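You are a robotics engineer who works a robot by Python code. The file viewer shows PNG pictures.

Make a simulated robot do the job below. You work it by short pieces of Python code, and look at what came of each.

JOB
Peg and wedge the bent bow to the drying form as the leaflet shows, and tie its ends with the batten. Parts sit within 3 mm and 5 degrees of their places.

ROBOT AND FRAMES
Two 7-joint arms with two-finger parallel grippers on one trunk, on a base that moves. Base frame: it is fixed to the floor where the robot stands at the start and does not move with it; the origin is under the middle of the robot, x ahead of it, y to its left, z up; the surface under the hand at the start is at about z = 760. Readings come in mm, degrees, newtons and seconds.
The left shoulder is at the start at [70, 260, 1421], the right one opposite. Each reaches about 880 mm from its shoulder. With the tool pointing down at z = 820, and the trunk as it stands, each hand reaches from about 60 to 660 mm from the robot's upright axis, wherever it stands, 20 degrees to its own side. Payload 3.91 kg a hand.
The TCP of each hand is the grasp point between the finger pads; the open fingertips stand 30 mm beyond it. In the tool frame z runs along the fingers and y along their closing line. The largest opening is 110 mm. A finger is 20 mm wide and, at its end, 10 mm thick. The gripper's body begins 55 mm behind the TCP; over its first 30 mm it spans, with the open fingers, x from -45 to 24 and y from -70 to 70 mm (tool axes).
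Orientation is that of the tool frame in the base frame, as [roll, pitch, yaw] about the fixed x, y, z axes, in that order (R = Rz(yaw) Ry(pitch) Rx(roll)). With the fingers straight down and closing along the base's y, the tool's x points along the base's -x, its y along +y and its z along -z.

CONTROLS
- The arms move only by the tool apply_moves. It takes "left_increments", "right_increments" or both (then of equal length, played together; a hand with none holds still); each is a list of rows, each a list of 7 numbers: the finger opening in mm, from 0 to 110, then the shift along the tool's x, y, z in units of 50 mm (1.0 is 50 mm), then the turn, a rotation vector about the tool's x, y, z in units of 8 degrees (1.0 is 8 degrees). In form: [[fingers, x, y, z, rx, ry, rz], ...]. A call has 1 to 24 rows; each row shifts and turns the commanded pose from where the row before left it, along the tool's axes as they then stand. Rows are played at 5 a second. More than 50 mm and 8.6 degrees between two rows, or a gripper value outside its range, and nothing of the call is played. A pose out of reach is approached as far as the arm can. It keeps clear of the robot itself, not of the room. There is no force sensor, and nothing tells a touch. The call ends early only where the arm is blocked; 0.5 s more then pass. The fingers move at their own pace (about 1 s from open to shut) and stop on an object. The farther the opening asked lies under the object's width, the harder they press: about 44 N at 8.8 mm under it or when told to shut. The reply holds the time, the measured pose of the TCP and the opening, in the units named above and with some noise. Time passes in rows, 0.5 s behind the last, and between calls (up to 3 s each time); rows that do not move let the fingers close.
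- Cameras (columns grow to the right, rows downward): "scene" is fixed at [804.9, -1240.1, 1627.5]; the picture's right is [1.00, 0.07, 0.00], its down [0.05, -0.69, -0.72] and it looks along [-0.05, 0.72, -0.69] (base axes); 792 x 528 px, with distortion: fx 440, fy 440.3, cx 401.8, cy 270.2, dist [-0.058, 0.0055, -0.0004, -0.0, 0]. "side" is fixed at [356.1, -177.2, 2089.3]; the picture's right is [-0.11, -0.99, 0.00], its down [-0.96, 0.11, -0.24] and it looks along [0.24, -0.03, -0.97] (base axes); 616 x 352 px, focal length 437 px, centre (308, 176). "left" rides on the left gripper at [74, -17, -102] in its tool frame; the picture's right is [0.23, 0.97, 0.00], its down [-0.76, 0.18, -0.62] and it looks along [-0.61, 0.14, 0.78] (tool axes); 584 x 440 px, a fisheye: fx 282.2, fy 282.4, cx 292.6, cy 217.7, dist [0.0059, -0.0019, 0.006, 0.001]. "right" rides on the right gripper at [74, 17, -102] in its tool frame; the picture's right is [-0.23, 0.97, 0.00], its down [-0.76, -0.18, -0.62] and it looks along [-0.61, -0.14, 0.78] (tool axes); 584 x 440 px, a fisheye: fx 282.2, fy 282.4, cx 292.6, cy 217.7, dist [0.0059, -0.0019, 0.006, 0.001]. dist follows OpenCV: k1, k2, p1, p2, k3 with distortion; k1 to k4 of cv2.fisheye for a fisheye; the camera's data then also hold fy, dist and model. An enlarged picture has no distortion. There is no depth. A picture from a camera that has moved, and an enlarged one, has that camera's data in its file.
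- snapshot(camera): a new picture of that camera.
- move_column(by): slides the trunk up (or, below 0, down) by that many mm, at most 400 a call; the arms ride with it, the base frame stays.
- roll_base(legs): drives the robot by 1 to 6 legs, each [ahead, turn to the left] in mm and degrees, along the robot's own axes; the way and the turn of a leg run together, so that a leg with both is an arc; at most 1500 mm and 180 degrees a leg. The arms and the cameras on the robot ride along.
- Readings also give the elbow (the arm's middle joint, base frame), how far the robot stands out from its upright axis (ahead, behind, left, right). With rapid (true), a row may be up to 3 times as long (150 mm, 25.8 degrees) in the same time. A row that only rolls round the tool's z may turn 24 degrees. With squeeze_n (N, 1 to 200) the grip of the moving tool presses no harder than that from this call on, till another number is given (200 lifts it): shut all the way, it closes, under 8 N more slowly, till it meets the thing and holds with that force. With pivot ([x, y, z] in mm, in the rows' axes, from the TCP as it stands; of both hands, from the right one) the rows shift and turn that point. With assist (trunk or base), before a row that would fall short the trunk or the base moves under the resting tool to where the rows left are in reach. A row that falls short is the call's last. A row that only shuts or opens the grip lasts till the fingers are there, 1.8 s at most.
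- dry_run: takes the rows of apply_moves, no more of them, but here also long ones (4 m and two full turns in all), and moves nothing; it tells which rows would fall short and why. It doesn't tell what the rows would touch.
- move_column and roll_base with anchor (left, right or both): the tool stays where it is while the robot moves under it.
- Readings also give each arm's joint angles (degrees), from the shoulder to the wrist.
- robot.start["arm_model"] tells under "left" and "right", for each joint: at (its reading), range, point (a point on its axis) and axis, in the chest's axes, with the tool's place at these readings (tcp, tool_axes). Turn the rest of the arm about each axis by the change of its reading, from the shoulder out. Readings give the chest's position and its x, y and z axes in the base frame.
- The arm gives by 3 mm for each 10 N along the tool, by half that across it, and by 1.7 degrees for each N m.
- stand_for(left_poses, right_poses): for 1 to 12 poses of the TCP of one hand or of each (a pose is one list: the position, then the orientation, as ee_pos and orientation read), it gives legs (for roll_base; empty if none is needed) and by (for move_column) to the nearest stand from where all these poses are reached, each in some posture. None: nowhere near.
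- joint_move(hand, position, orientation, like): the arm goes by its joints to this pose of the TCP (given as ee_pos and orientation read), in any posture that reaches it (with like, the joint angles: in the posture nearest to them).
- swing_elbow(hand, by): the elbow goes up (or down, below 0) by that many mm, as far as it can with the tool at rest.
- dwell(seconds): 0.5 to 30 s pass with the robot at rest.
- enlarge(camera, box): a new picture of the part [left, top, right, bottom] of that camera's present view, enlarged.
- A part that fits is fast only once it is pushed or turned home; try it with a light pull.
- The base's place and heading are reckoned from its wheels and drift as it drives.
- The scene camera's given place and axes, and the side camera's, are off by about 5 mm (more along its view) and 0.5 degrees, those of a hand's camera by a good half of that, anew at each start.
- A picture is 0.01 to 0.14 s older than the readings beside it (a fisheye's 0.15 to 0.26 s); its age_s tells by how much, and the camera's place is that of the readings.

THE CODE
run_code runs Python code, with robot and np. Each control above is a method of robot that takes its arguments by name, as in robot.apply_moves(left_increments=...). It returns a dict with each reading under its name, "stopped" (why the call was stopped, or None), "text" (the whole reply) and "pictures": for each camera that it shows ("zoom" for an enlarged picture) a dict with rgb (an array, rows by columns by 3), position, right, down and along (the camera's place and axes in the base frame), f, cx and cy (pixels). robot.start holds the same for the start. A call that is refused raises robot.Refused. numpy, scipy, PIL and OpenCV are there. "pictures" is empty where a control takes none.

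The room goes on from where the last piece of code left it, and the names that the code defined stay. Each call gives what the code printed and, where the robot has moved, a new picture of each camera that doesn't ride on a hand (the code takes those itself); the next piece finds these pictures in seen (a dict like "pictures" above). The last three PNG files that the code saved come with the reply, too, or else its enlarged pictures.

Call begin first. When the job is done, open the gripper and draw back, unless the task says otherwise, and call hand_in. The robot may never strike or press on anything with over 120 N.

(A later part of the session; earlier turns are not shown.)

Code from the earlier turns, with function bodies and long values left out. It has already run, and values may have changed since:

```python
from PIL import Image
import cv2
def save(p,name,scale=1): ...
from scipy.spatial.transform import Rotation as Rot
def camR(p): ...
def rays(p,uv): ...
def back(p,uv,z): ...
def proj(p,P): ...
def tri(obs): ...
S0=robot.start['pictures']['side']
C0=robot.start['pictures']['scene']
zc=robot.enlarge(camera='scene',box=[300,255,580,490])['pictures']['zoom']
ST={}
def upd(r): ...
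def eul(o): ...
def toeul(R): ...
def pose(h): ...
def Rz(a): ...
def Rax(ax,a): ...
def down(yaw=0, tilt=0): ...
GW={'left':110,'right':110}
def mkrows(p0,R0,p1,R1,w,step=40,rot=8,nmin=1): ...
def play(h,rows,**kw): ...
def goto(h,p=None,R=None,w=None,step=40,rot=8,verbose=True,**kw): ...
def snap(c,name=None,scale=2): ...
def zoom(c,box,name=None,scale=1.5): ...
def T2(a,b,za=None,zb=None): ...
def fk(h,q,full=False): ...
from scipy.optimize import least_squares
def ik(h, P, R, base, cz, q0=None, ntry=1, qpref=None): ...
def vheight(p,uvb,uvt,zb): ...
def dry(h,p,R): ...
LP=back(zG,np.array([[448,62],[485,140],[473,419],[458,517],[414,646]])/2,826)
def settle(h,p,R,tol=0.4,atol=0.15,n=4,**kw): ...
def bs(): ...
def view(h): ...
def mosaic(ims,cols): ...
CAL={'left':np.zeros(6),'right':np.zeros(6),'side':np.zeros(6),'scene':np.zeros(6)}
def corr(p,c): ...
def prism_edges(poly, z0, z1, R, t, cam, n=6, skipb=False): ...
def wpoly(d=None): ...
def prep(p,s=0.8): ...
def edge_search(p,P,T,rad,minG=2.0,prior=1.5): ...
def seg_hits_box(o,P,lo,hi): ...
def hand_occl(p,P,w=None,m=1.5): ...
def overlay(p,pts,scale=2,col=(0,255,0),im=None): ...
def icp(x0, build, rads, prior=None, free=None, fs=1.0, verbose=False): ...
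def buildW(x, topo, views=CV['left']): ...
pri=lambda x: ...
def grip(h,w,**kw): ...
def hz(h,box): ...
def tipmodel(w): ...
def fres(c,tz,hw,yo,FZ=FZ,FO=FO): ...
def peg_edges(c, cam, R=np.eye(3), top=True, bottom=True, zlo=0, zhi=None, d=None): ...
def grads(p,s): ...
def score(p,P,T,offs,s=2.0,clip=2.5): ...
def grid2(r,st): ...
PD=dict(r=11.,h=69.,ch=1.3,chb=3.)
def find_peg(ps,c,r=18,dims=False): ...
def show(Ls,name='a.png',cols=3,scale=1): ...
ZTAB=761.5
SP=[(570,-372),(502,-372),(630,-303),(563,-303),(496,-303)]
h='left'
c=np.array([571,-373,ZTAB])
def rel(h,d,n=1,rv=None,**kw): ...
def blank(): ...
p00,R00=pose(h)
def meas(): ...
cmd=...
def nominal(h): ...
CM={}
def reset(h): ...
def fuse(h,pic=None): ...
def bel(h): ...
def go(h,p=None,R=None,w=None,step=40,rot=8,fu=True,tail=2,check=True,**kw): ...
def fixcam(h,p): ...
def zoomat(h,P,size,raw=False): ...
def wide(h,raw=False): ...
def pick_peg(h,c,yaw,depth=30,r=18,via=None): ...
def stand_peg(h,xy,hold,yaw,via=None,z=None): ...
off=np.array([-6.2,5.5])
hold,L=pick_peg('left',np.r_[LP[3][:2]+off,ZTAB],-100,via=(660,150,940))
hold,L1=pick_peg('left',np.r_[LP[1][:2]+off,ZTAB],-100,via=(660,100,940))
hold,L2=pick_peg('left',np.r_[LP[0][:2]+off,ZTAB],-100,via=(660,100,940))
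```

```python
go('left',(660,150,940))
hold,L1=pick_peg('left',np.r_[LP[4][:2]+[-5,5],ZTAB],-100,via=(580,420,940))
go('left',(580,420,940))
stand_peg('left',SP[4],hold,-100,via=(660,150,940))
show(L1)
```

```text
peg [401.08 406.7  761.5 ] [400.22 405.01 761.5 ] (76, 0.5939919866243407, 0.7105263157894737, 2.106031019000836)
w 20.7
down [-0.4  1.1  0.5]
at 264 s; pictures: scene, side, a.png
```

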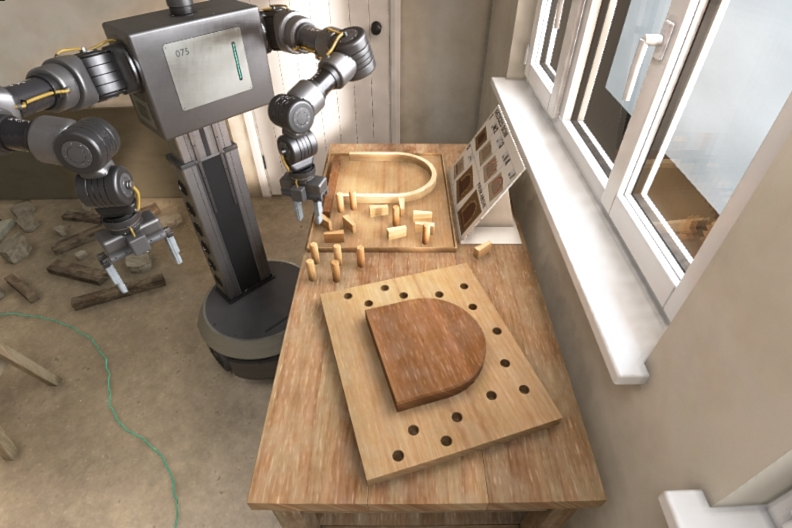

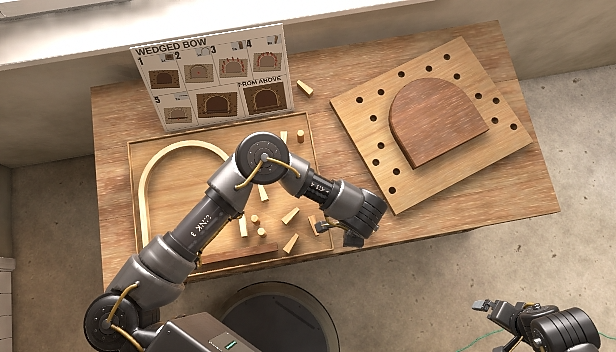

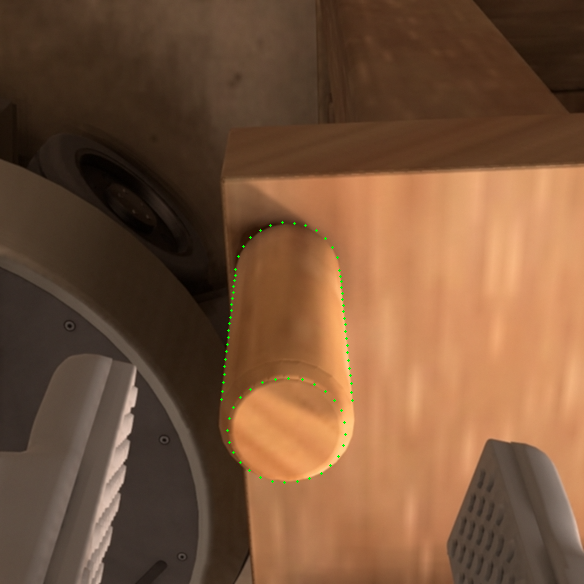

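```python
go('left',(583,-58,980),down(-70))
r=upd(robot.roll_base(legs=[[0,84]])); upd(robot.dwell(seconds=1)); print(r['text']); reset('left'); reset('right')
```

```text
time: 269.8
left_ee_pos: [240.5, 454.2, 982.3]
left_orientation: [179.8, -0.3, -168.5]
left_gripper_width: 44.5
left_joint angles: [101.2, 37.7, -113.0, 131.1, -72.2, -3.6, 149.8]
left_elbow: [76.1, 606.0, 1321.1]
right_ee_pos: [747.3, 30.7, 1017.6]
right_orientation: [180.0, 0.2, -136.9]
right_gripper_width: 110.0
right_joint angles: [105.9, 54.7, -112.5, 106.3, -78.3, 6.0, 140.1]
right_elbow: [717.2, -197.0, 1330.1]
trunk travel left (down, up): [-783.0, 157.0]
robot x, y, heading: [112.2, -4.6, 43.0]
stands out: [539.0, 284.0, 544.0, 632.0]
chest position: [115.6, -1.9, 1273.1]
chest axes: [[0.7341, 0.6791, -0.0002], [-0.6791, 0.7341, 0.0007], [0.0006, -0.0004, 1.0]]
at 271 s; pictures: scene, side
```

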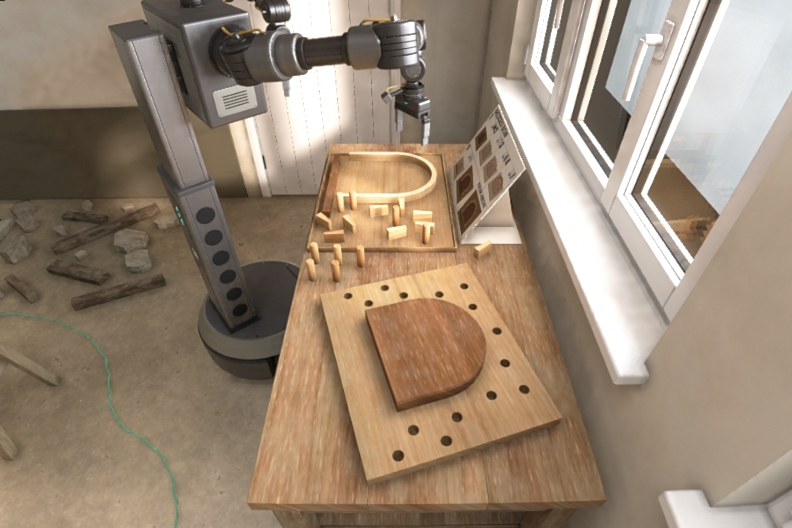

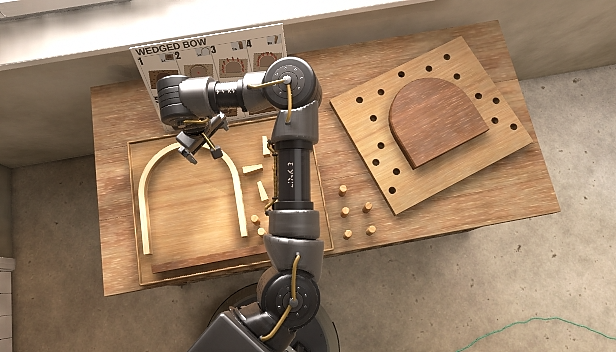

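```python
h='right'
HC=back(zc,np.array([(288,134),(409,107),(356,158),(471,132),(587,129),(668,102)])/1.5,781); HC[:,2]=786.5; HC[:,:2]+=[0,5]; print(HC)
go(h,(700,-200,960),down(45)); 
VR=[]
def jig(h,n=3):
    p0,R0=bel(h)
    for i in range(n): go(h,p0+[0,0,(n-1-i)*4],R0,tail=1)
for P,y in [((690,-440,890),-10),((700,-430,960),20),((700,-445,890),80),((690,-440,950),125),((705,-440,885),170),((700,-430,950),215),((695,-445,890),260)]:
    go(h,np.array(P)+[0,0,12],down(y)); go(h,P); jig(h,2); upd(robot.dwell(seconds=0.5))
    VR.append(fixcam(h,zoom(h,[160,0,440,280]))); print(ST['right_joint angles'],np.sqrt(CM[h]['vp']),np.sqrt(CM[h]['vr']))
def circ(c,r,n=32):
    a=np.linspace(0,2*np.pi,n,endpoint=False); return np.array(c)+np.c_[r*np.cos(a),r*np.sin(a),0*a],np.c_[-np.sin(a),np.cos(a),0*a]
Image.fromarray(cv2.resize(mosaic([overlay(p,np.vstack([circ(c,11.5)[0] for c in HC]),1) for p in VR],4),None,fx=.75,fy=.75)).save('a.png')
```

```text
[[ 610.27 -457.67  786.5 ]
 [ 704.45 -421.1   786.5 ]
 [ 667.96 -479.75  786.5 ]
 [ 756.91 -445.61  786.5 ]
 [ 850.05 -436.03  786.5 ]
 [ 916.31 -401.13  786.5 ]]
[89.6, 114.5, -115.7, 94.5, -64.1, -1.9, 122.3] 0.25610647981659485 0.044117258257927845
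[71.9, 116.0, -93.9, 100.4, -68.6, 3.9, 97.8] 0.22999110821909077 0.036899336600186364
[66.2, 110.6, -106.6, 94.1, -50.5, 5.7, 37.1] 0.22254925430089836 0.041021034944489006
[57.4, 116.6, -92.6, 101.6, -55.6, 7.6, -5.4] 0.2240440888542472 0.03899554419196666
[52.0, 108.3, -100.9, 94.6, -42.0, 8.0, -48.7] 0.22082187485530877 0.038572402809319874
[45.8, 115.2, -87.4, 102.0, -49.0, 9.4, -91.5] 0.2246434662854935 0.038586298644232755
[40.3, 109.1, -96.5, 96.6, -34.7, 9.1, -136.1] 0.22021031145517453 0.038508801136120895
at 304 s; pictures: scene, side, a.png
```

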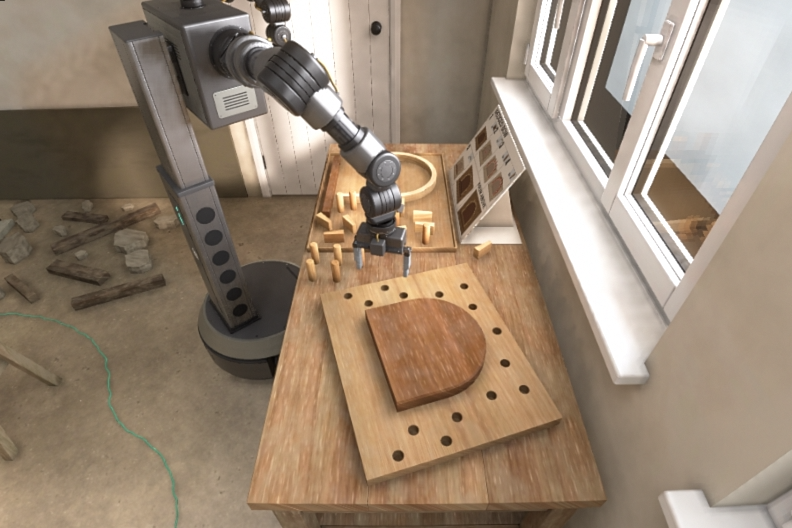

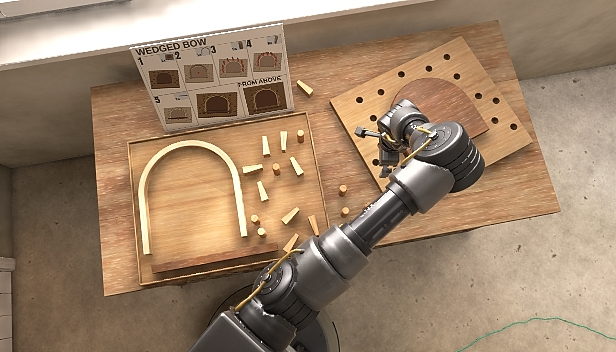

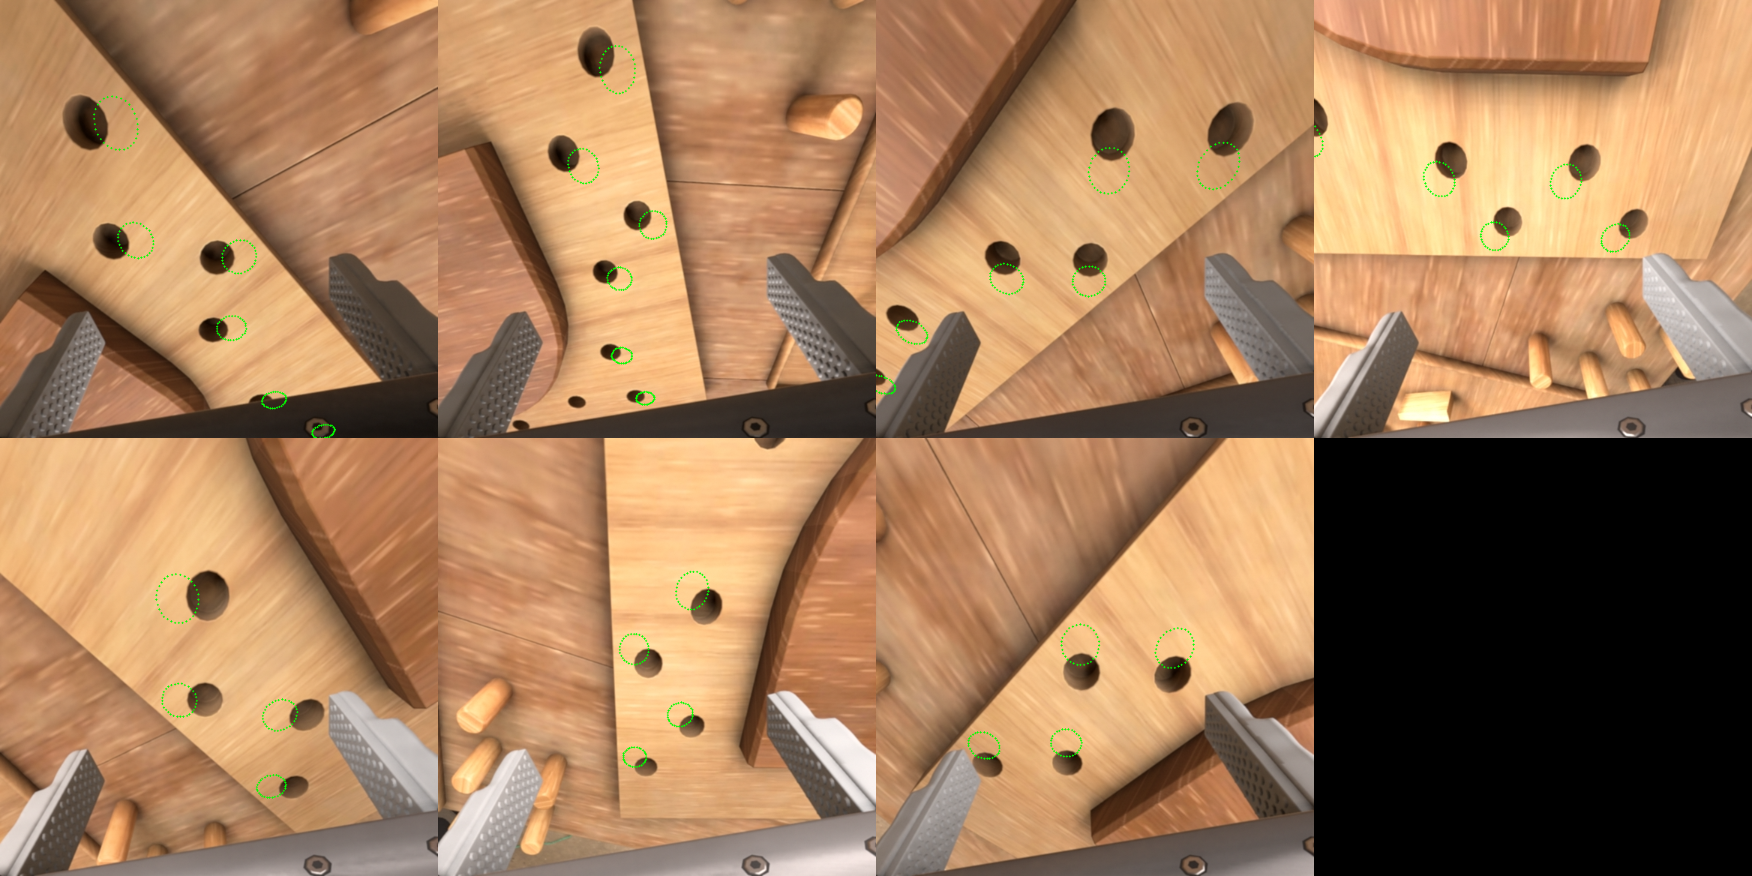

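```python
offs=grid2(30,1.0); S=0
for p in VR:
    PT=[circ(c,11.5) for c in HC[:4]]; S=S+score(p,np.vstack([a for a,b in PT]),np.vstack([b for a,b in PT]),offs,s=3)
o=offs[S.argmax()]; print(o,S.max()/len(VR))
def buildH(x,topo):
    L=[]; PT=[circ(np.r_[c,x[6]],x[7]) for c in x[8:].reshape(-1,2)]; P=np.vstack([a for a,b in PT]);T=np.vstack([b for a,b in PT])
    return [(corr(p,x[:6]),P,T) for p in VR],1
for p in VR: prep(p)
x=np.r_[np.zeros(6),786.5,11.5,(HC+o)[:5,:2].ravel()]
x,info=icp(x,buildH,[12,10,8,6,4,3,2],prior=lambda x: np.r_[x[:3]/3,x[3:6]/0.3],verbose=True); print(x[:8],x[8:].reshape(-1,2)); xR=x
go(h,(700,-300,960),down(200)); go(h,(700,-300,960),down(100))
FZR=[];ims=[]
for w in(100,30):
    grip(h,w); upd(robot.dwell(seconds=0.7)); p0,R0=bel(h); ww=ST[h+'_gripper_width']; print(ww)
    for sg in((-1,1) if w>50 else (0,)):
        p=zoomat(h,p0+R0@np.array([0,sg*w/2,20]),100,raw=True); FZR.append(p)
        ims.append(overlay(corr(p,xR[:6]),tipmodel(ww)@R0.T+p0,1))
Image.fromarray(mosaic(ims,3)).save('a.png')
```

```text
[ -6. -16.   0.] 2.4845050042120347
12 973 med 0.48
10 971 med 0.44
8 971 med 0.45
6 972 med 0.41
4 997 med 0.41
3 996 med 0.39
2 990 med 0.33
[ -1.05 -81.32 101.84   0.26   0.18  -0.85 659.87  11.35] [[ 603.65 -471.06]
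 [ 698.43 -435.82]
 [ 660.81 -494.21]
 [ 750.8  -460.75]
 [ 844.86 -451.73]]
100.2
29.7
at 312 s; pictures: scene, side, a.png
```

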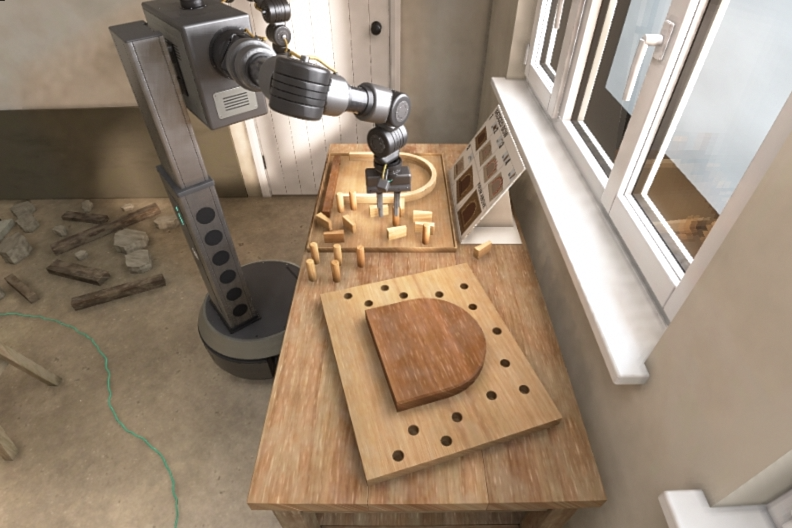

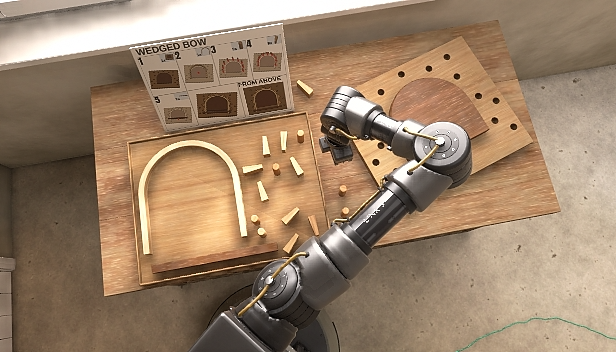

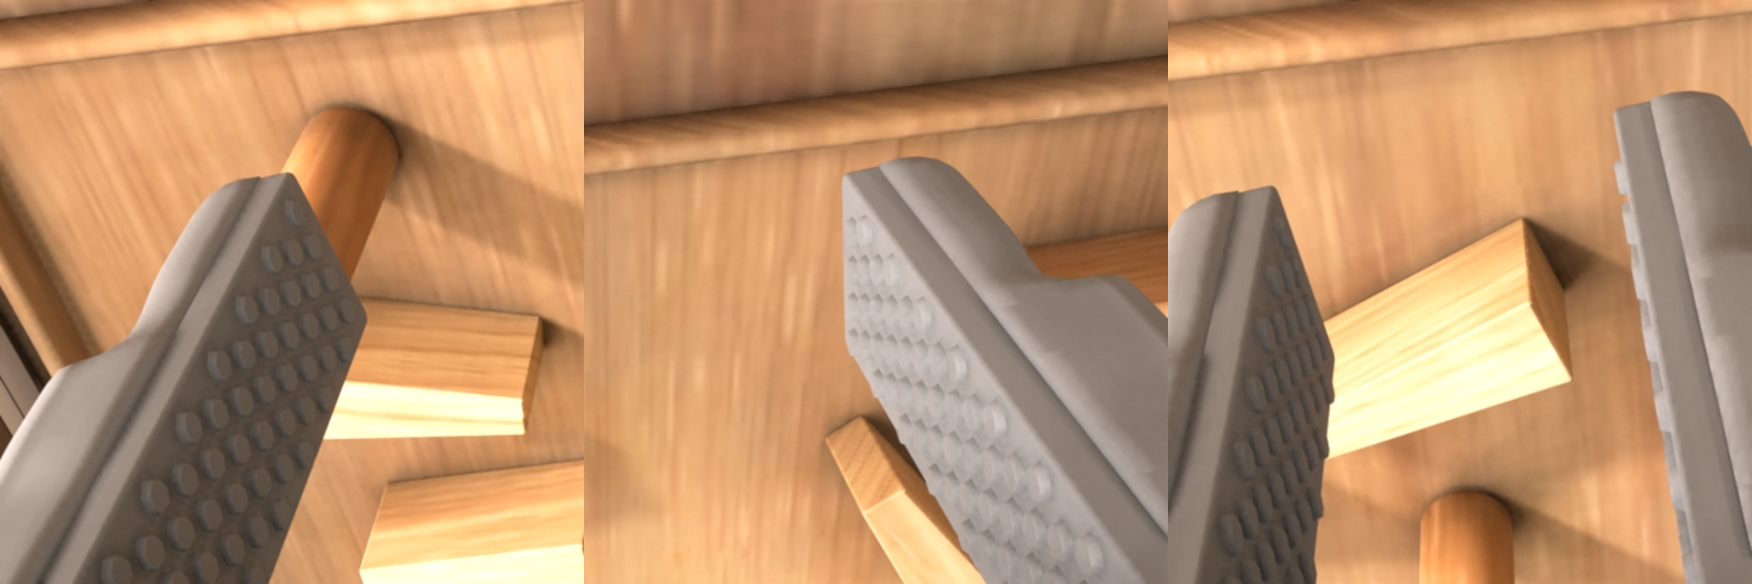

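```python
FOR=[(0,-1,1,(292,174)),(0,-1,-1,(367,321)),(1,1,1,(260,176)),(1,1,-1,(263,347)),(2,-1,1,(106,187)),(2,-1,-1,(166,359)),(2,1,1,(446,111))]
tn,Mn=nominal('right'); ez=Mn[:,2]   # tool z in camera axes
x=xR.copy(); k=x[:3]@ez; x[:3]-=k*ez; x[6]+=k; print(x[:8])
s=least_squares(lambda y:fres(np.r_[x[:3]+y[0]*ez,x[3:6]],30,y[1],y[2],FZR,FOR),[0,10,0]); print(s.x,s.fun)
s2=least_squares(lambda y:fres(np.r_[y[:3],x[3:6]],30,y[3],y[4],FZR,FOR),[0,0,0,10,0]); print(s2.x,s2.fun)
x[:3]+=s.x[0]*ez; x[6]-=s.x[0]; k0=x[:3]@ez
x,info=icp(x,buildH,[3,2,2],free=[0,1,3,4,5,6,7]+list(range(8,len(x))),verbose=True); k=x[:3]@ez-k0; x[:3]-=k*ez; x[6]+=k; print(x[:8],x[8:].reshape(-1,2)); xR=x
CAL['right']=x[:6].copy(); print('mount shift in tool axes',Mn.T@x[:3],'left',nominal('left')[1].T@CAL['left'][:3])
# per-view residual shift
for i,p in enumerate(VR):
    def b1(y,t): 
        L,_=buildH(xR,t); q,P,T=L[i]; return [(q,P+y,T)],1
    y,info=icp(np.zeros(3),b1,[3,2]); print(y,info)
blank()
```

```text
[ -1.05  -0.1   -0.08   0.26   0.18  -0.85 790.19  11.35]
[1.07 9.94 1.35] [ 3.73  1.96  6.73  1.51 -0.58 -2.36  0.3  -4.16 -0.09  2.33  1.74  3.46  6.49 -0.87]
[-0.73 -1.05  2.91  9.77  0.83] [-1.07  2.4   2.03  1.45 -1.3  -2.89 -0.37 -5.1  -0.38  1.64  1.3   2.36 -0.04 -0.16]
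3 959 med 0.37
2 957 med 0.35
2 954 med 0.34
[  1.32  -0.41   1.04   0.21   1.15  -1.71 789.47  11.34] [[ 603.46 -469.08]
 [ 698.68 -435.97]
 [ 659.92 -493.38]
 [ 750.45 -461.99]
 [ 844.72 -455.07]]
mount shift in tool axes [-0.61  1.21  1.07] left [3.72 0.32 0.67]
[ 0.16 -0.15 -0.16] (128, 0.15965611385058245, 1.0)
[ 0.35  0.54 -1.15] (160, 0.12281741899975708, 1.0)
[-0.09 -0.03  0.18] (160, 0.12223743855478122, 1.0)
[ 0.09 -0.08  0.07] (140, 0.18467789069263907, 1.0)
[ 0.25 -0.14 -0.01] (121, 0.15276465437872927, 1.0)
[-1.04  0.83 -0.8 ] (135, 0.12221411773142521, 1.0)
[-0.32  0.05  0.28] (115, 0.10581354775295843, 1.0)
at 312 s; pictures: a.png
```

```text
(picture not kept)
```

```python
def gauge(c,dz,dyaw,h='right'):
    t,M=nominal(h); pos=t+M.T@c[:3]; Rc=Rot.from_rotvec(np.radians(c[3:])).as_matrix()@M
    G=Rz(dyaw); pos=G@pos+[0,0,dz]; Rc=Rc@G.T
    return np.r_[M@(pos-t),np.degrees(Rot.from_matrix(Rc@M.T).as_rotvec())]
s=least_squares(lambda y:fres(gauge(xR[:6],y[0],y[1]),30,y[2],y[3],FZR,FOR),[0,0,10,0]); print(s.x,s.fun)
CAL['right']=gauge(xR[:6],*s.x[:2]); print(CAL['right'],'board z',xR[6]-s.x[0])
# frame drift: about -1.6 deg round the base
def drift(P,a=-1.6,c=(114,-2)): P=np.array(P,float); Q=P.copy(); Q[...,:2]=(P[...,:2]-c)@Rz(a)[:2,:2].T+c; return Q
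ap=drift([824,145,790]); print(ap)
go(h,(760,60,960),down(93),w=60); print(ST['right_joint angles'])
pw=wide(h); save(pw,'a.png',2)
```

```text
[ 0.51 -1.6   9.9   1.18] [ 1.21 -1.26  3.46 -0.99 -0.77  0.83 -0.83 -0.8  -0.74  0.82  0.07  2.61  4.16  0.46]
[-0.8  -0.74  1.43  0.21  0.15 -0.46] board z 788.9656823302886
[827.83 125.12 790.  ]
[97.2, 49.6, -112.4, 97.7, -72.9, 2.5, 87.1]
at 317 s; pictures: scene, side, a.png
```

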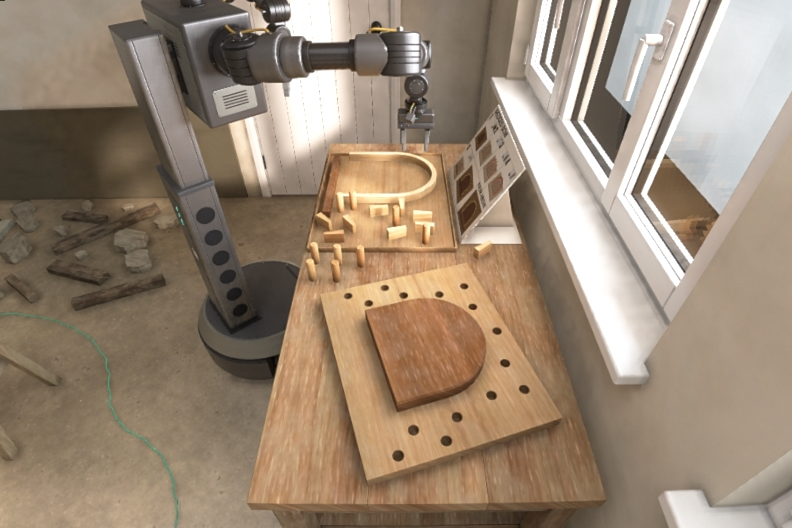

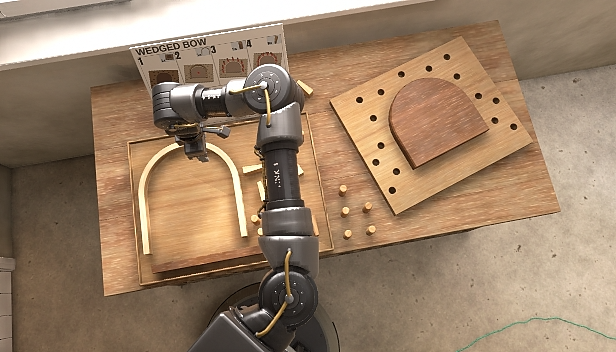

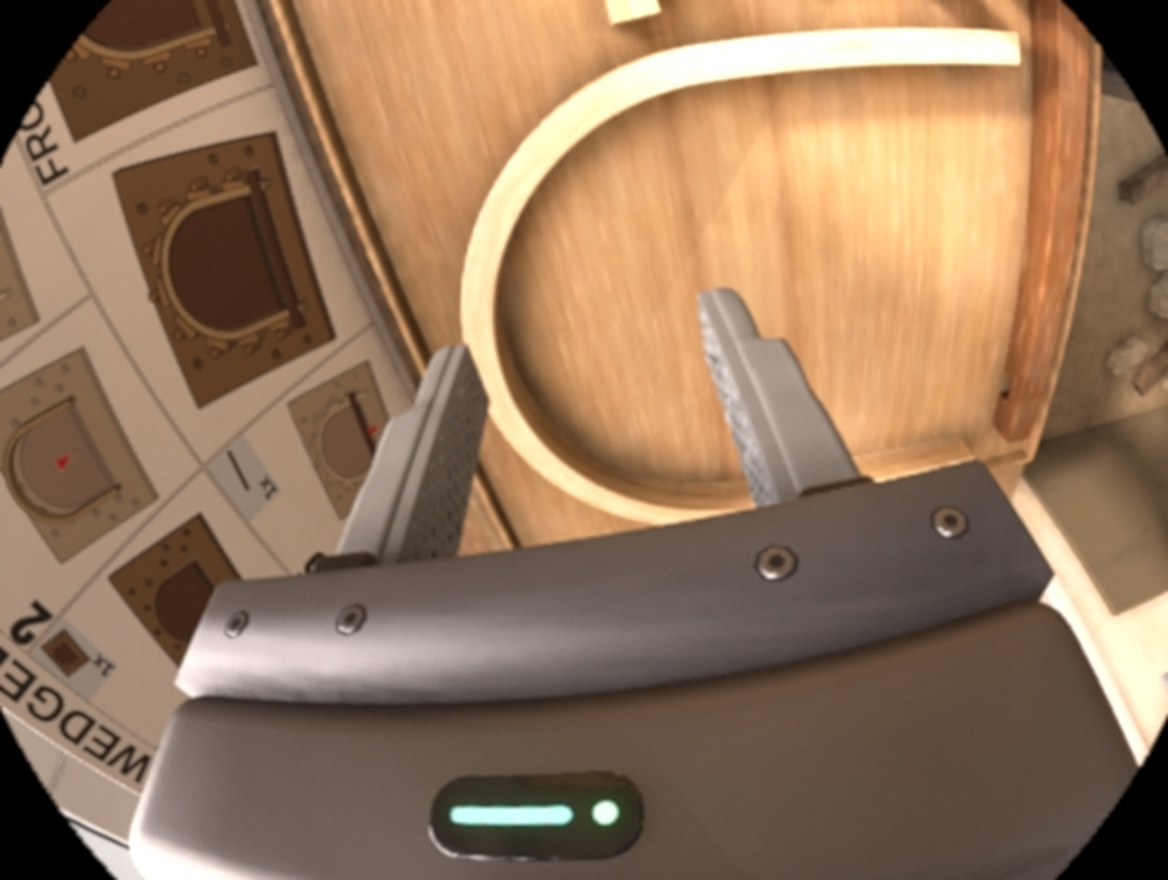

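```python
BD=dict(ri=135.5,ro=152.5,leg=175.,h=28.)
def upath(r,leg,st=8.,a0=-90,a1=90):
    # local: x towards the apex; returns points, tangents, outward normals (topology for r=145, leg=175)
    n=int(175/st); s=(np.arange(n)+.5)/n; m=int(np.pi*145/st); a=np.radians(-90+180*(np.arange(m)+.5)/m)
    P=np.vstack([np.c_[-leg*(1-s),-r+0*s],np.c_[r*np.cos(a),r*np.sin(a)],np.c_[-leg*s,r+0*s]])
    N=np.vstack([np.c_[0*s,-1+0*s],np.c_[np.cos(a),np.sin(a)],np.c_[0*s,1+0*s]])
    z=np.zeros((len(P),1)); return np.c_[P,z],np.c_[-N[:,1],N[:,0],z],np.c_[N,z]
def bow_edges(R,t,cam,d=None,topo=None,st=8.,bottom=True):
    d=d or BD; o=R.T@(np.array(cam)-t); PP=[];TT=[];tp=[]
    for i,(r,sg) in enumerate(((d['ro'],1),(d['ri'],-1))):
        P,T,N=upath(r,d['leg'],st); v=(((o-P)*N).sum(1)*sg>15) if topo is None else topo[i]; tp.append(v)
        PP+=[P+[0,0,d['h']]];TT+=[T]
        if bottom: PP+=[P[v]];TT+=[T[v]]
    for sg in(1,-1):
        s=np.linspace(.15,.85,5); PP.append(np.c_[-d['leg']+0*s,sg*(d['ri']+s*(d['ro']-d['ri'])),d['h']+0*s]); TT.append(np.tile([0,1.,0],(5,1)))
    return np.vstack(PP)@R.T+t,np.vstack(TT)@R.T,tp
VB=[pw]
for P,y in [((640,150,970),93),((620,100,970),180),((700,130,960),20)]:
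    go(h,P,down(y),w=110); upd(robot.dwell(seconds=0.5)); VB.append(wide(h))
for p in VB: prep(p)
def buildB(x,topo,V=VB):
    d=dict(ri=x[4],ro=x[5],leg=x[6],h=x[7]); L=[];tp=[]
    for i,p in enumerate(V):
        P,T,t=bow_edges(Rz(x[3]),x[:3],p['position'],d,None if topo is None else topo[i]); L.append((p,P,T)); tp.append(t)
    return L,tp
x=np.r_[ap[0]-144*np.cos(.05),ap[1]-144*.05,765,2.5,135.5,152.5,175,28]
offs=grid2(12,1.); S=sum(score(p,P,T,offs,s=1.5) for p,P,T in buildB(x,None)[0]); x[:3]+=offs[S.argmax()]; print(x)
x,info=icp(x,buildB,[5,4,3],free=[0,1,2,3]); x,info=icp(x,buildB,[3,2,2]); print(x,info); xB=x
show(buildB(x,None)[0],cols=2,scale=1.3)
```

```text
[696.01 123.92 765.     2.5  135.5  152.5  175.    28.  ]
[692.38 123.38 775.28   3.35 135.8  153.9  167.44  20.46] (521, 0.8231069816122175, 0.6813819577735125)
at 327 s; pictures: scene, side, a.png
```

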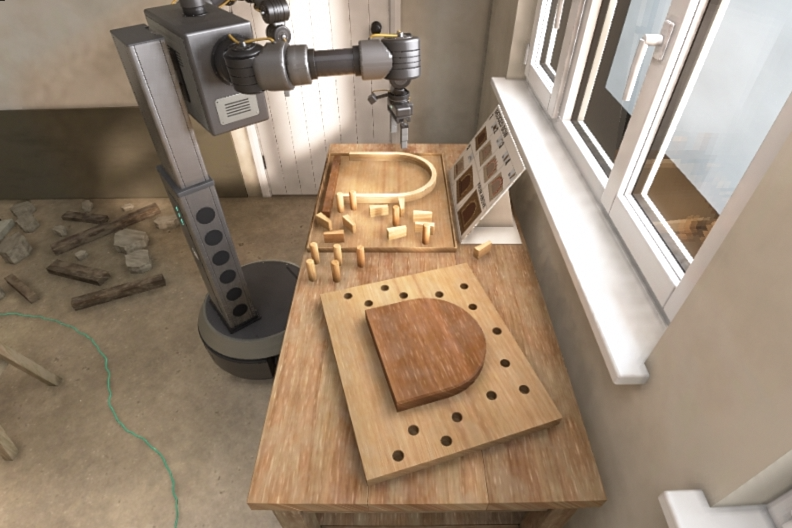

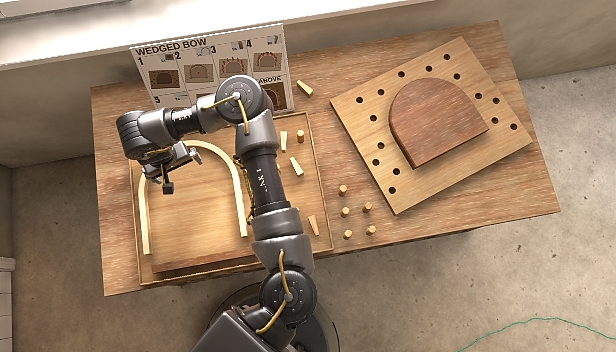

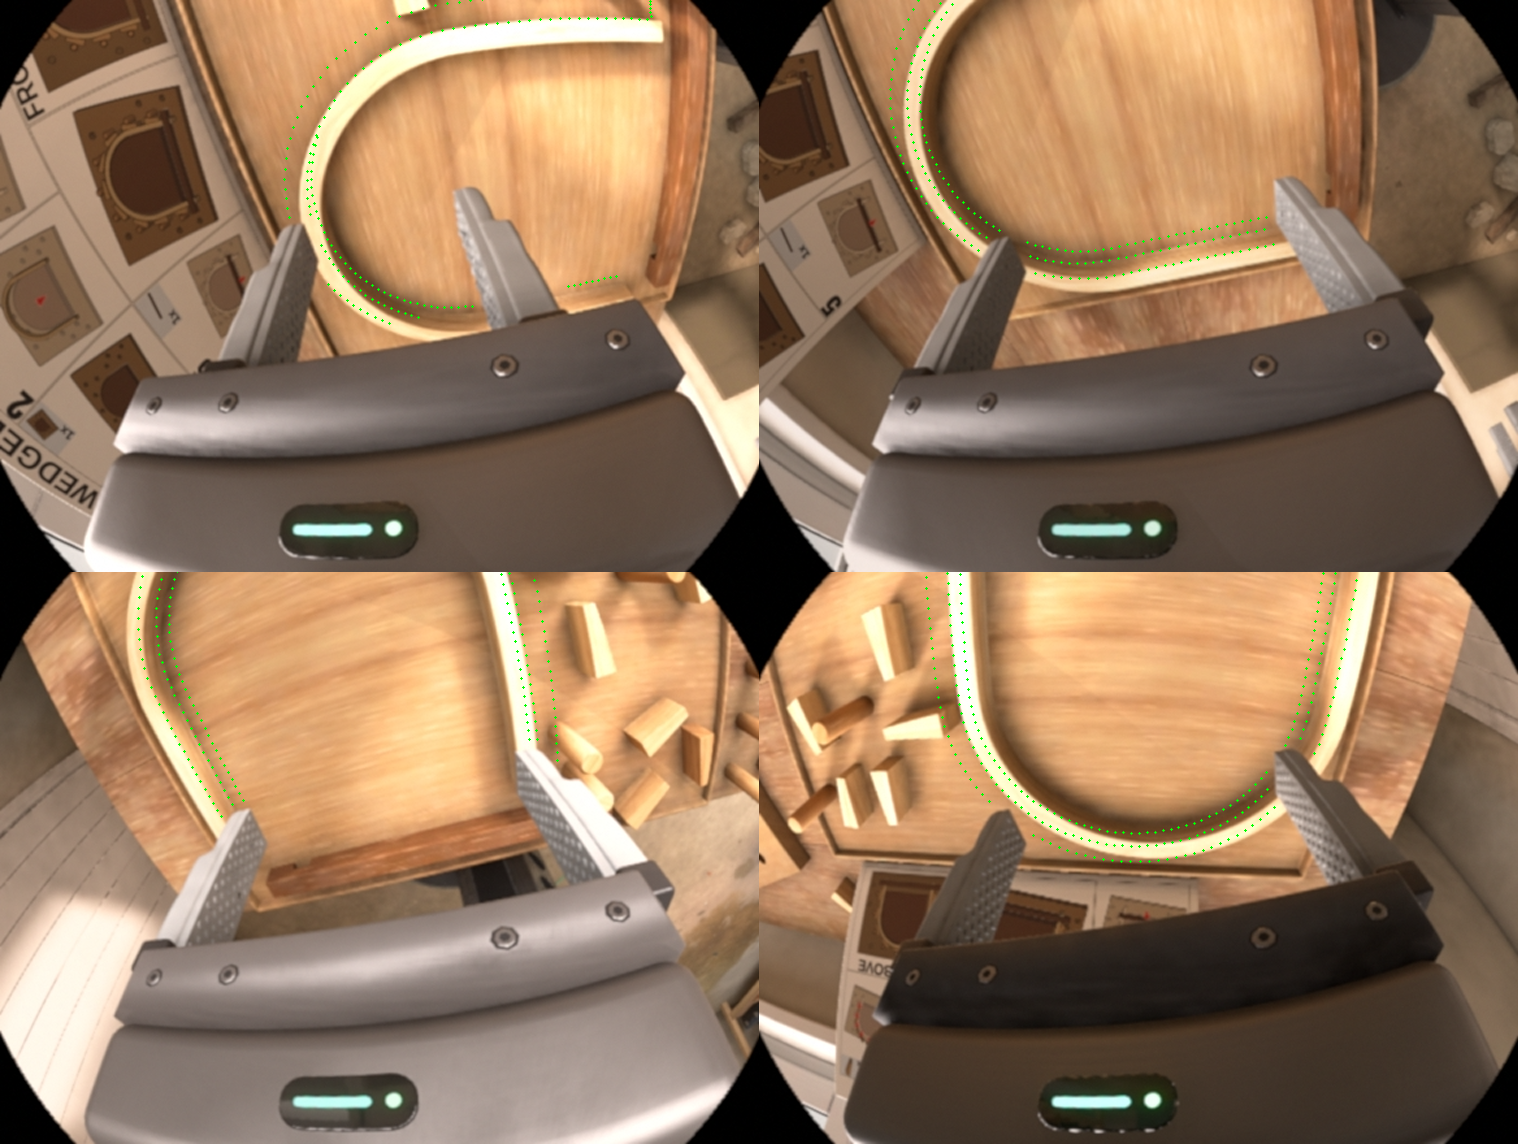

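```python
best=None
for th in np.arange(-1,6.1,1):
    x=np.r_[682,135,765,th,135.5,152.5,175,28]; offs=grid2(18,1.5); S=sum(score(p,P,T,offs,s=1.5,clip=6) for p,P,T in buildB(x,None)[0]); x[:3]+=offs[S.argmax()]
    if best is None or S.max()>best[0]: best=(S.max(),x)
x=best[1]; print(best)
x,info=icp(x,buildB,[4,3],free=[0,1,2,3]); x,info=icp(x,buildB,[3,2,2]); print(x,info); xB=x
Ls=buildB(x,None)[0]
Image.fromarray(mosaic([overlay(p,P[~hand_occl(p,P)],1.5)[:420] for p,P,T in Ls],2)).save('a.png')
```

```text
(np.float64(13.270332784695192), array([688. , 141. , 765. ,   3. , 135.5, 152.5, 175. ,  28. ]))
[685.96 141.03 768.36   3.31 135.68 153.7  173.42  27.9 ] (673, 0.25849088127800024, 0.9093610698365527)
at 327 s; pictures: a.png
```

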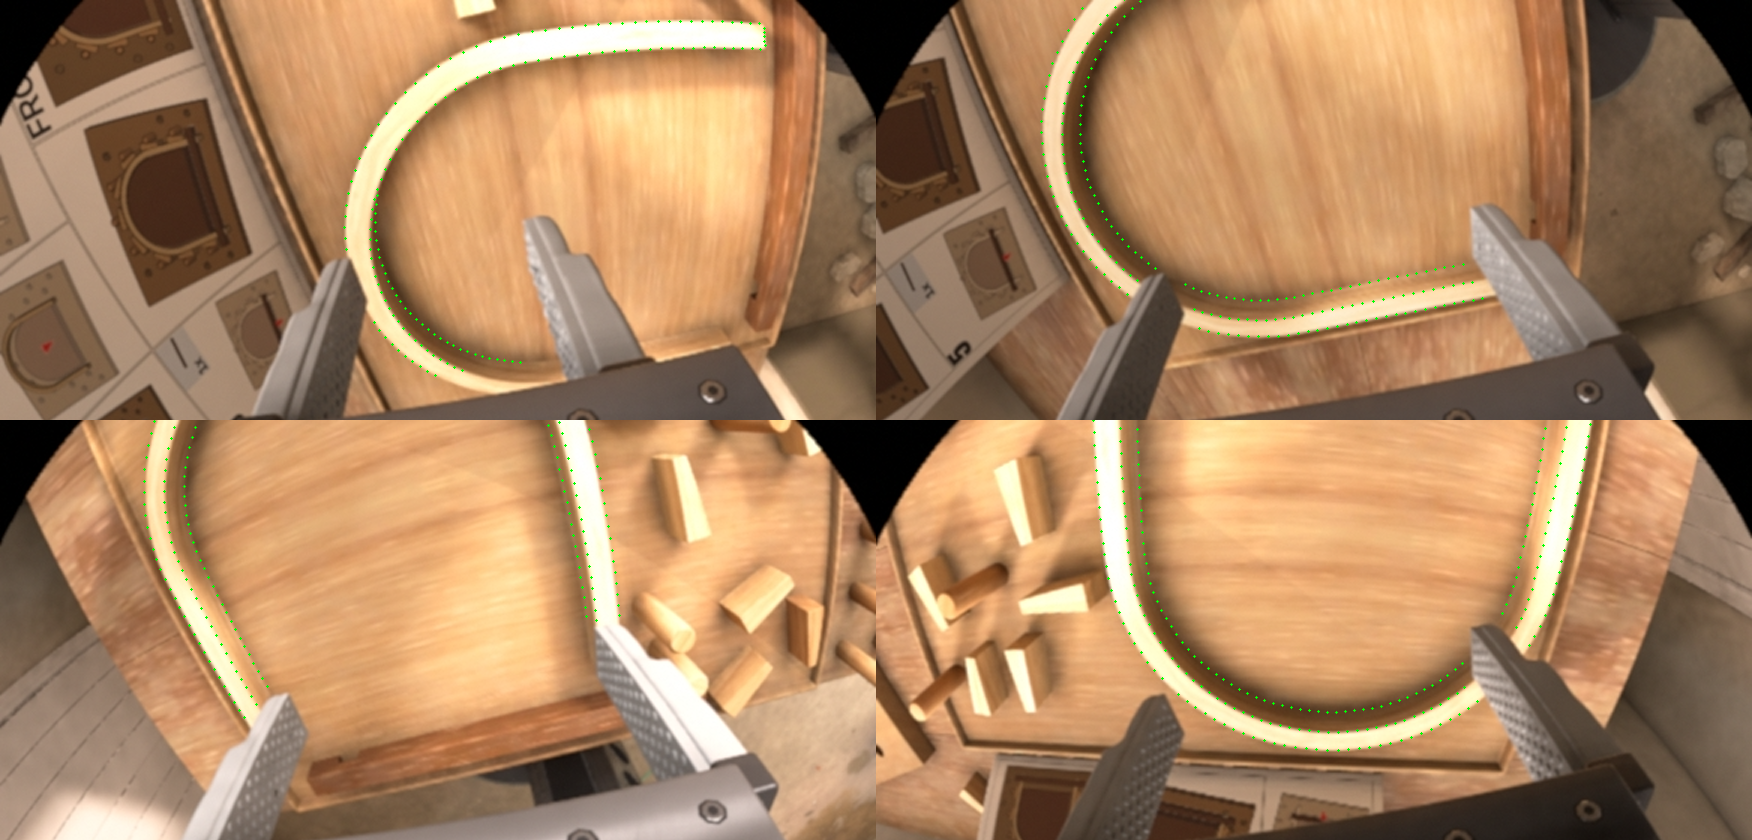

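```python
BD.update(ri=135.9,ro=153.5,leg=174.,h=28.)
th=xB[3]; ap=xB[:3]+Rz(th)@np.array([144.7,0,0]); R=down(th+90)
go(h,np.r_[ap[:2],930],R,w=42); go(h,np.r_[ap[:2],880],R); pa=zoomat(h,ap+[0,0,20],200); wa=wide(h)
go(h,np.r_[ap[:2],842],R,step=15); pb=zoomat(h,ap+[0,0,20],200); wb=wide(h); print(ST['right_joint angles'])
V=[pa,pb,wa,wb]
x=xB.copy(); x[4:]=[135.9,153.5,174,28]
x,info=icp(x,lambda x,t:buildB(x,t,V),[8,5,3,2],free=[0,1,2,3]); print(x,info); xB2=x
show(buildB(x,None,V)[0][:2])
```

```text
[83.7, 27.8, -119.5, 53.4, -59.6, 13.9, 70.2]
[684.56 140.27 768.18   3.48 135.9  153.5  174.    28.  ] (220, 0.5616307071977614, 0.8545454545454545)
at 333 s; pictures: scene, side, a.png
```

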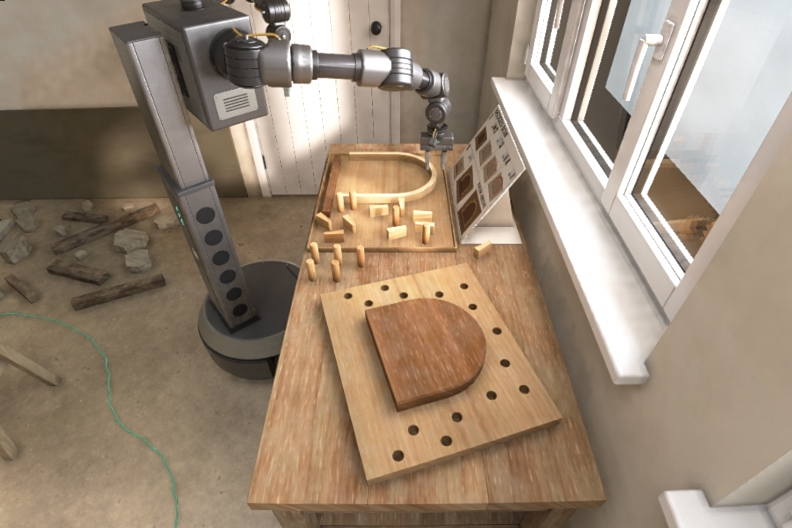

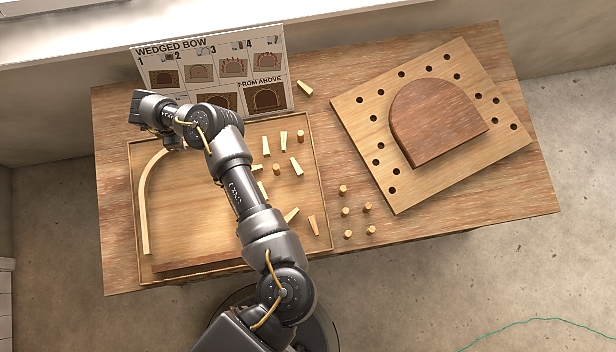

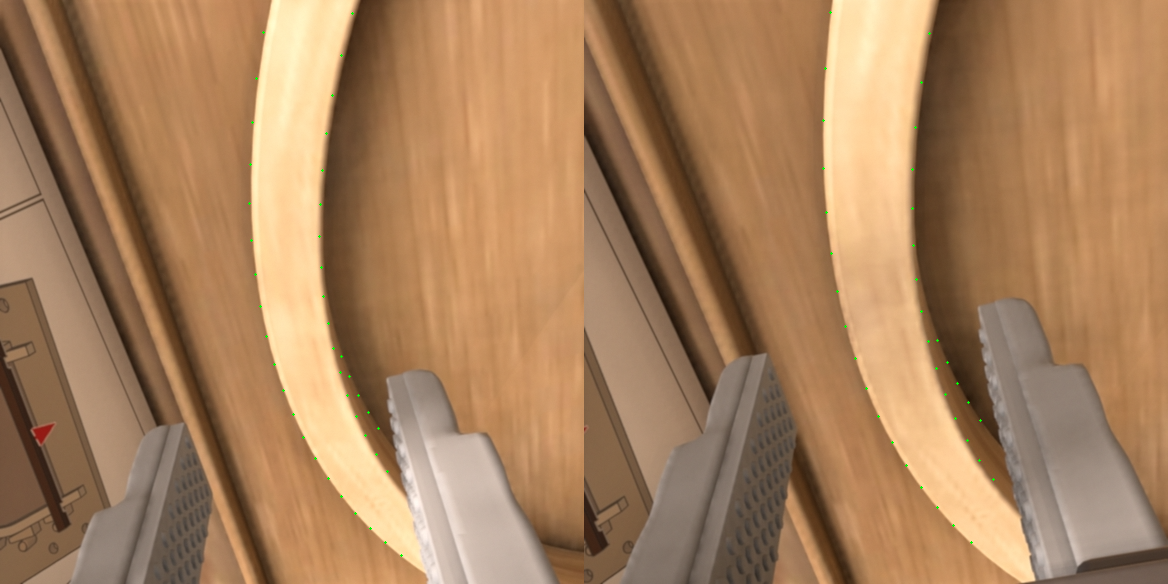

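```python
th=xB2[3]; ap=xB2[:3]+Rz(th)@np.array([144.5,0,0]); R=down(th+90)
go(h,np.r_[ap[:2],835],R,step=10); print(go(h,np.r_[ap[:2],802],R,step=8,fu=False))
grip(h,24); grip(h,0); upd(robot.dwell(seconds=0.6)); print(ST['right_gripper_width'],pose(h)[0]-bel(h)[0])
BOWg=(R.T@(xB2[:3]-bel(h)[0]),R.T@Rz(th))
print(go(h,np.r_[ap[:2],842],R,step=5,fu=False),ST['right_orientation'],ST['right_gripper_width'])
zoom('scene',[310,135,460,225],'a.png',1.3)
```

```text
[-1.59  1.25 -1.2 ]
17.9 [-1.09  1.05  0.3 ]
[ 0.21  0.35 -0.7 ] [179.9, 0.0, -86.5] 17.9
at 340 s; pictures: scene, side, a.png
```

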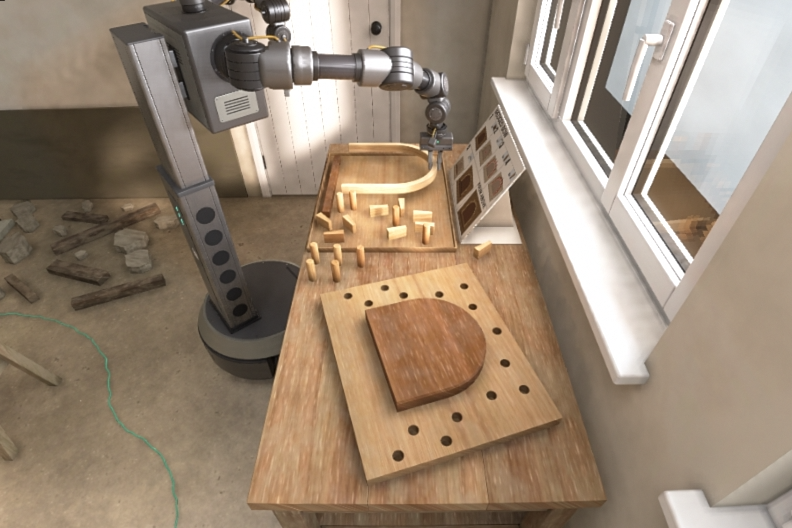

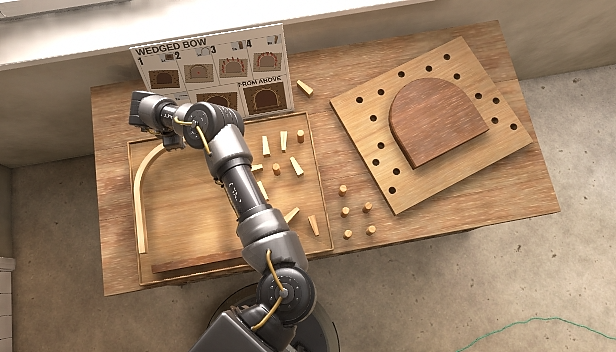

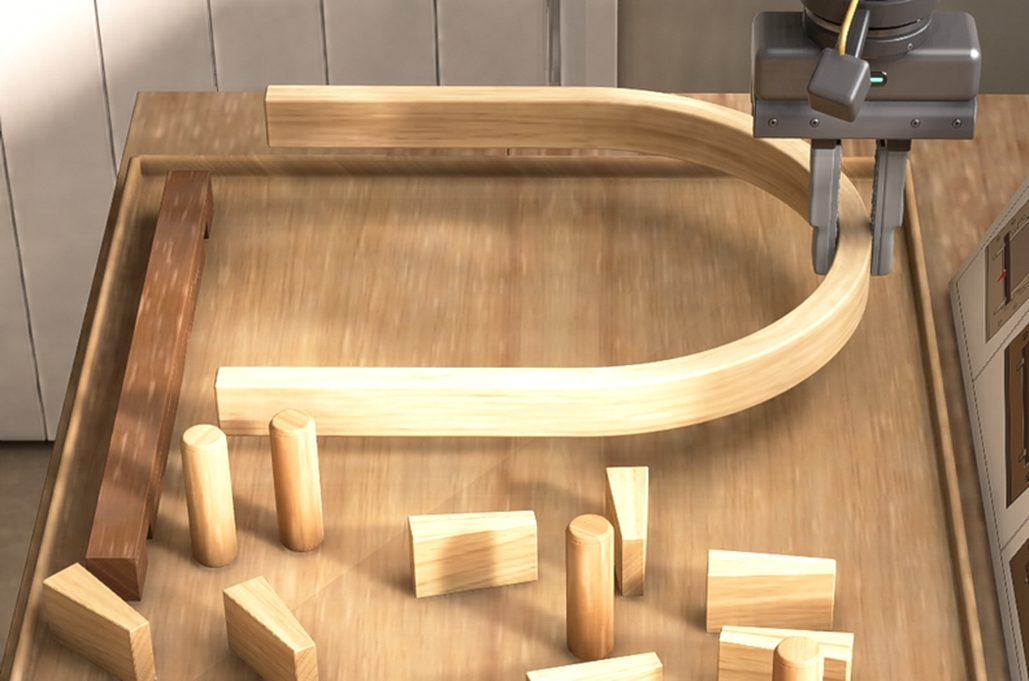

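```python
p0,R0=bel(h)
go(h,np.r_[p0[:2],900],step=15); go(h,(790,120,975),step=20); go(h,(780,-300,975),step=25); print(ST['right_joint angles'],ST['right_gripper_width'])
# sill front edge: intersect the two viewing planes
def plane(p,a,b): d=rays(p,[a,b]); n=np.cross(d[0],d[1]); n/=np.linalg.norm(n); return n,n@p['position']
n2,d2=plane(S0,(0,67),(400,4))
for uv in[(611,377),(492,79)]:
    d=rays(C0,uv)[0]; o=C0['position']; print(o+d*(d2-n2@o)/(n2@d))
zoom('side',[250,0,500,120],'a.png',1.5)
```

```text
Traceback (most recent call last):
  File "code43", line 3, in <module>
    go(h,np.r_[p0[:2],900],step=15); go(h,(790,120,975),step=20); go(h,(780,-300,975),step=25); print(ST['right_joint angles'],ST['right_gripper_width'])
                                                                  ~~^^^^^^^^^^^^^^^^^^^^^^^^^^
  File "code31", line 26, in go
    if 'every row is in reach' not in t: raise RuntimeError(t)
                                         ^^^^^^^^^^^^^^^^^^^^^
RuntimeError: right hand would fall short: row 9, 10 (row 9: joint 3, 5 at its end (1 is at the shoulder); short by 44.0 mm and 0.0 degrees; another posture of the arm reaches the last pose; with assist the robot looks for a place from which the rows are in reach)
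at 343 s; pictures: scene, side
```

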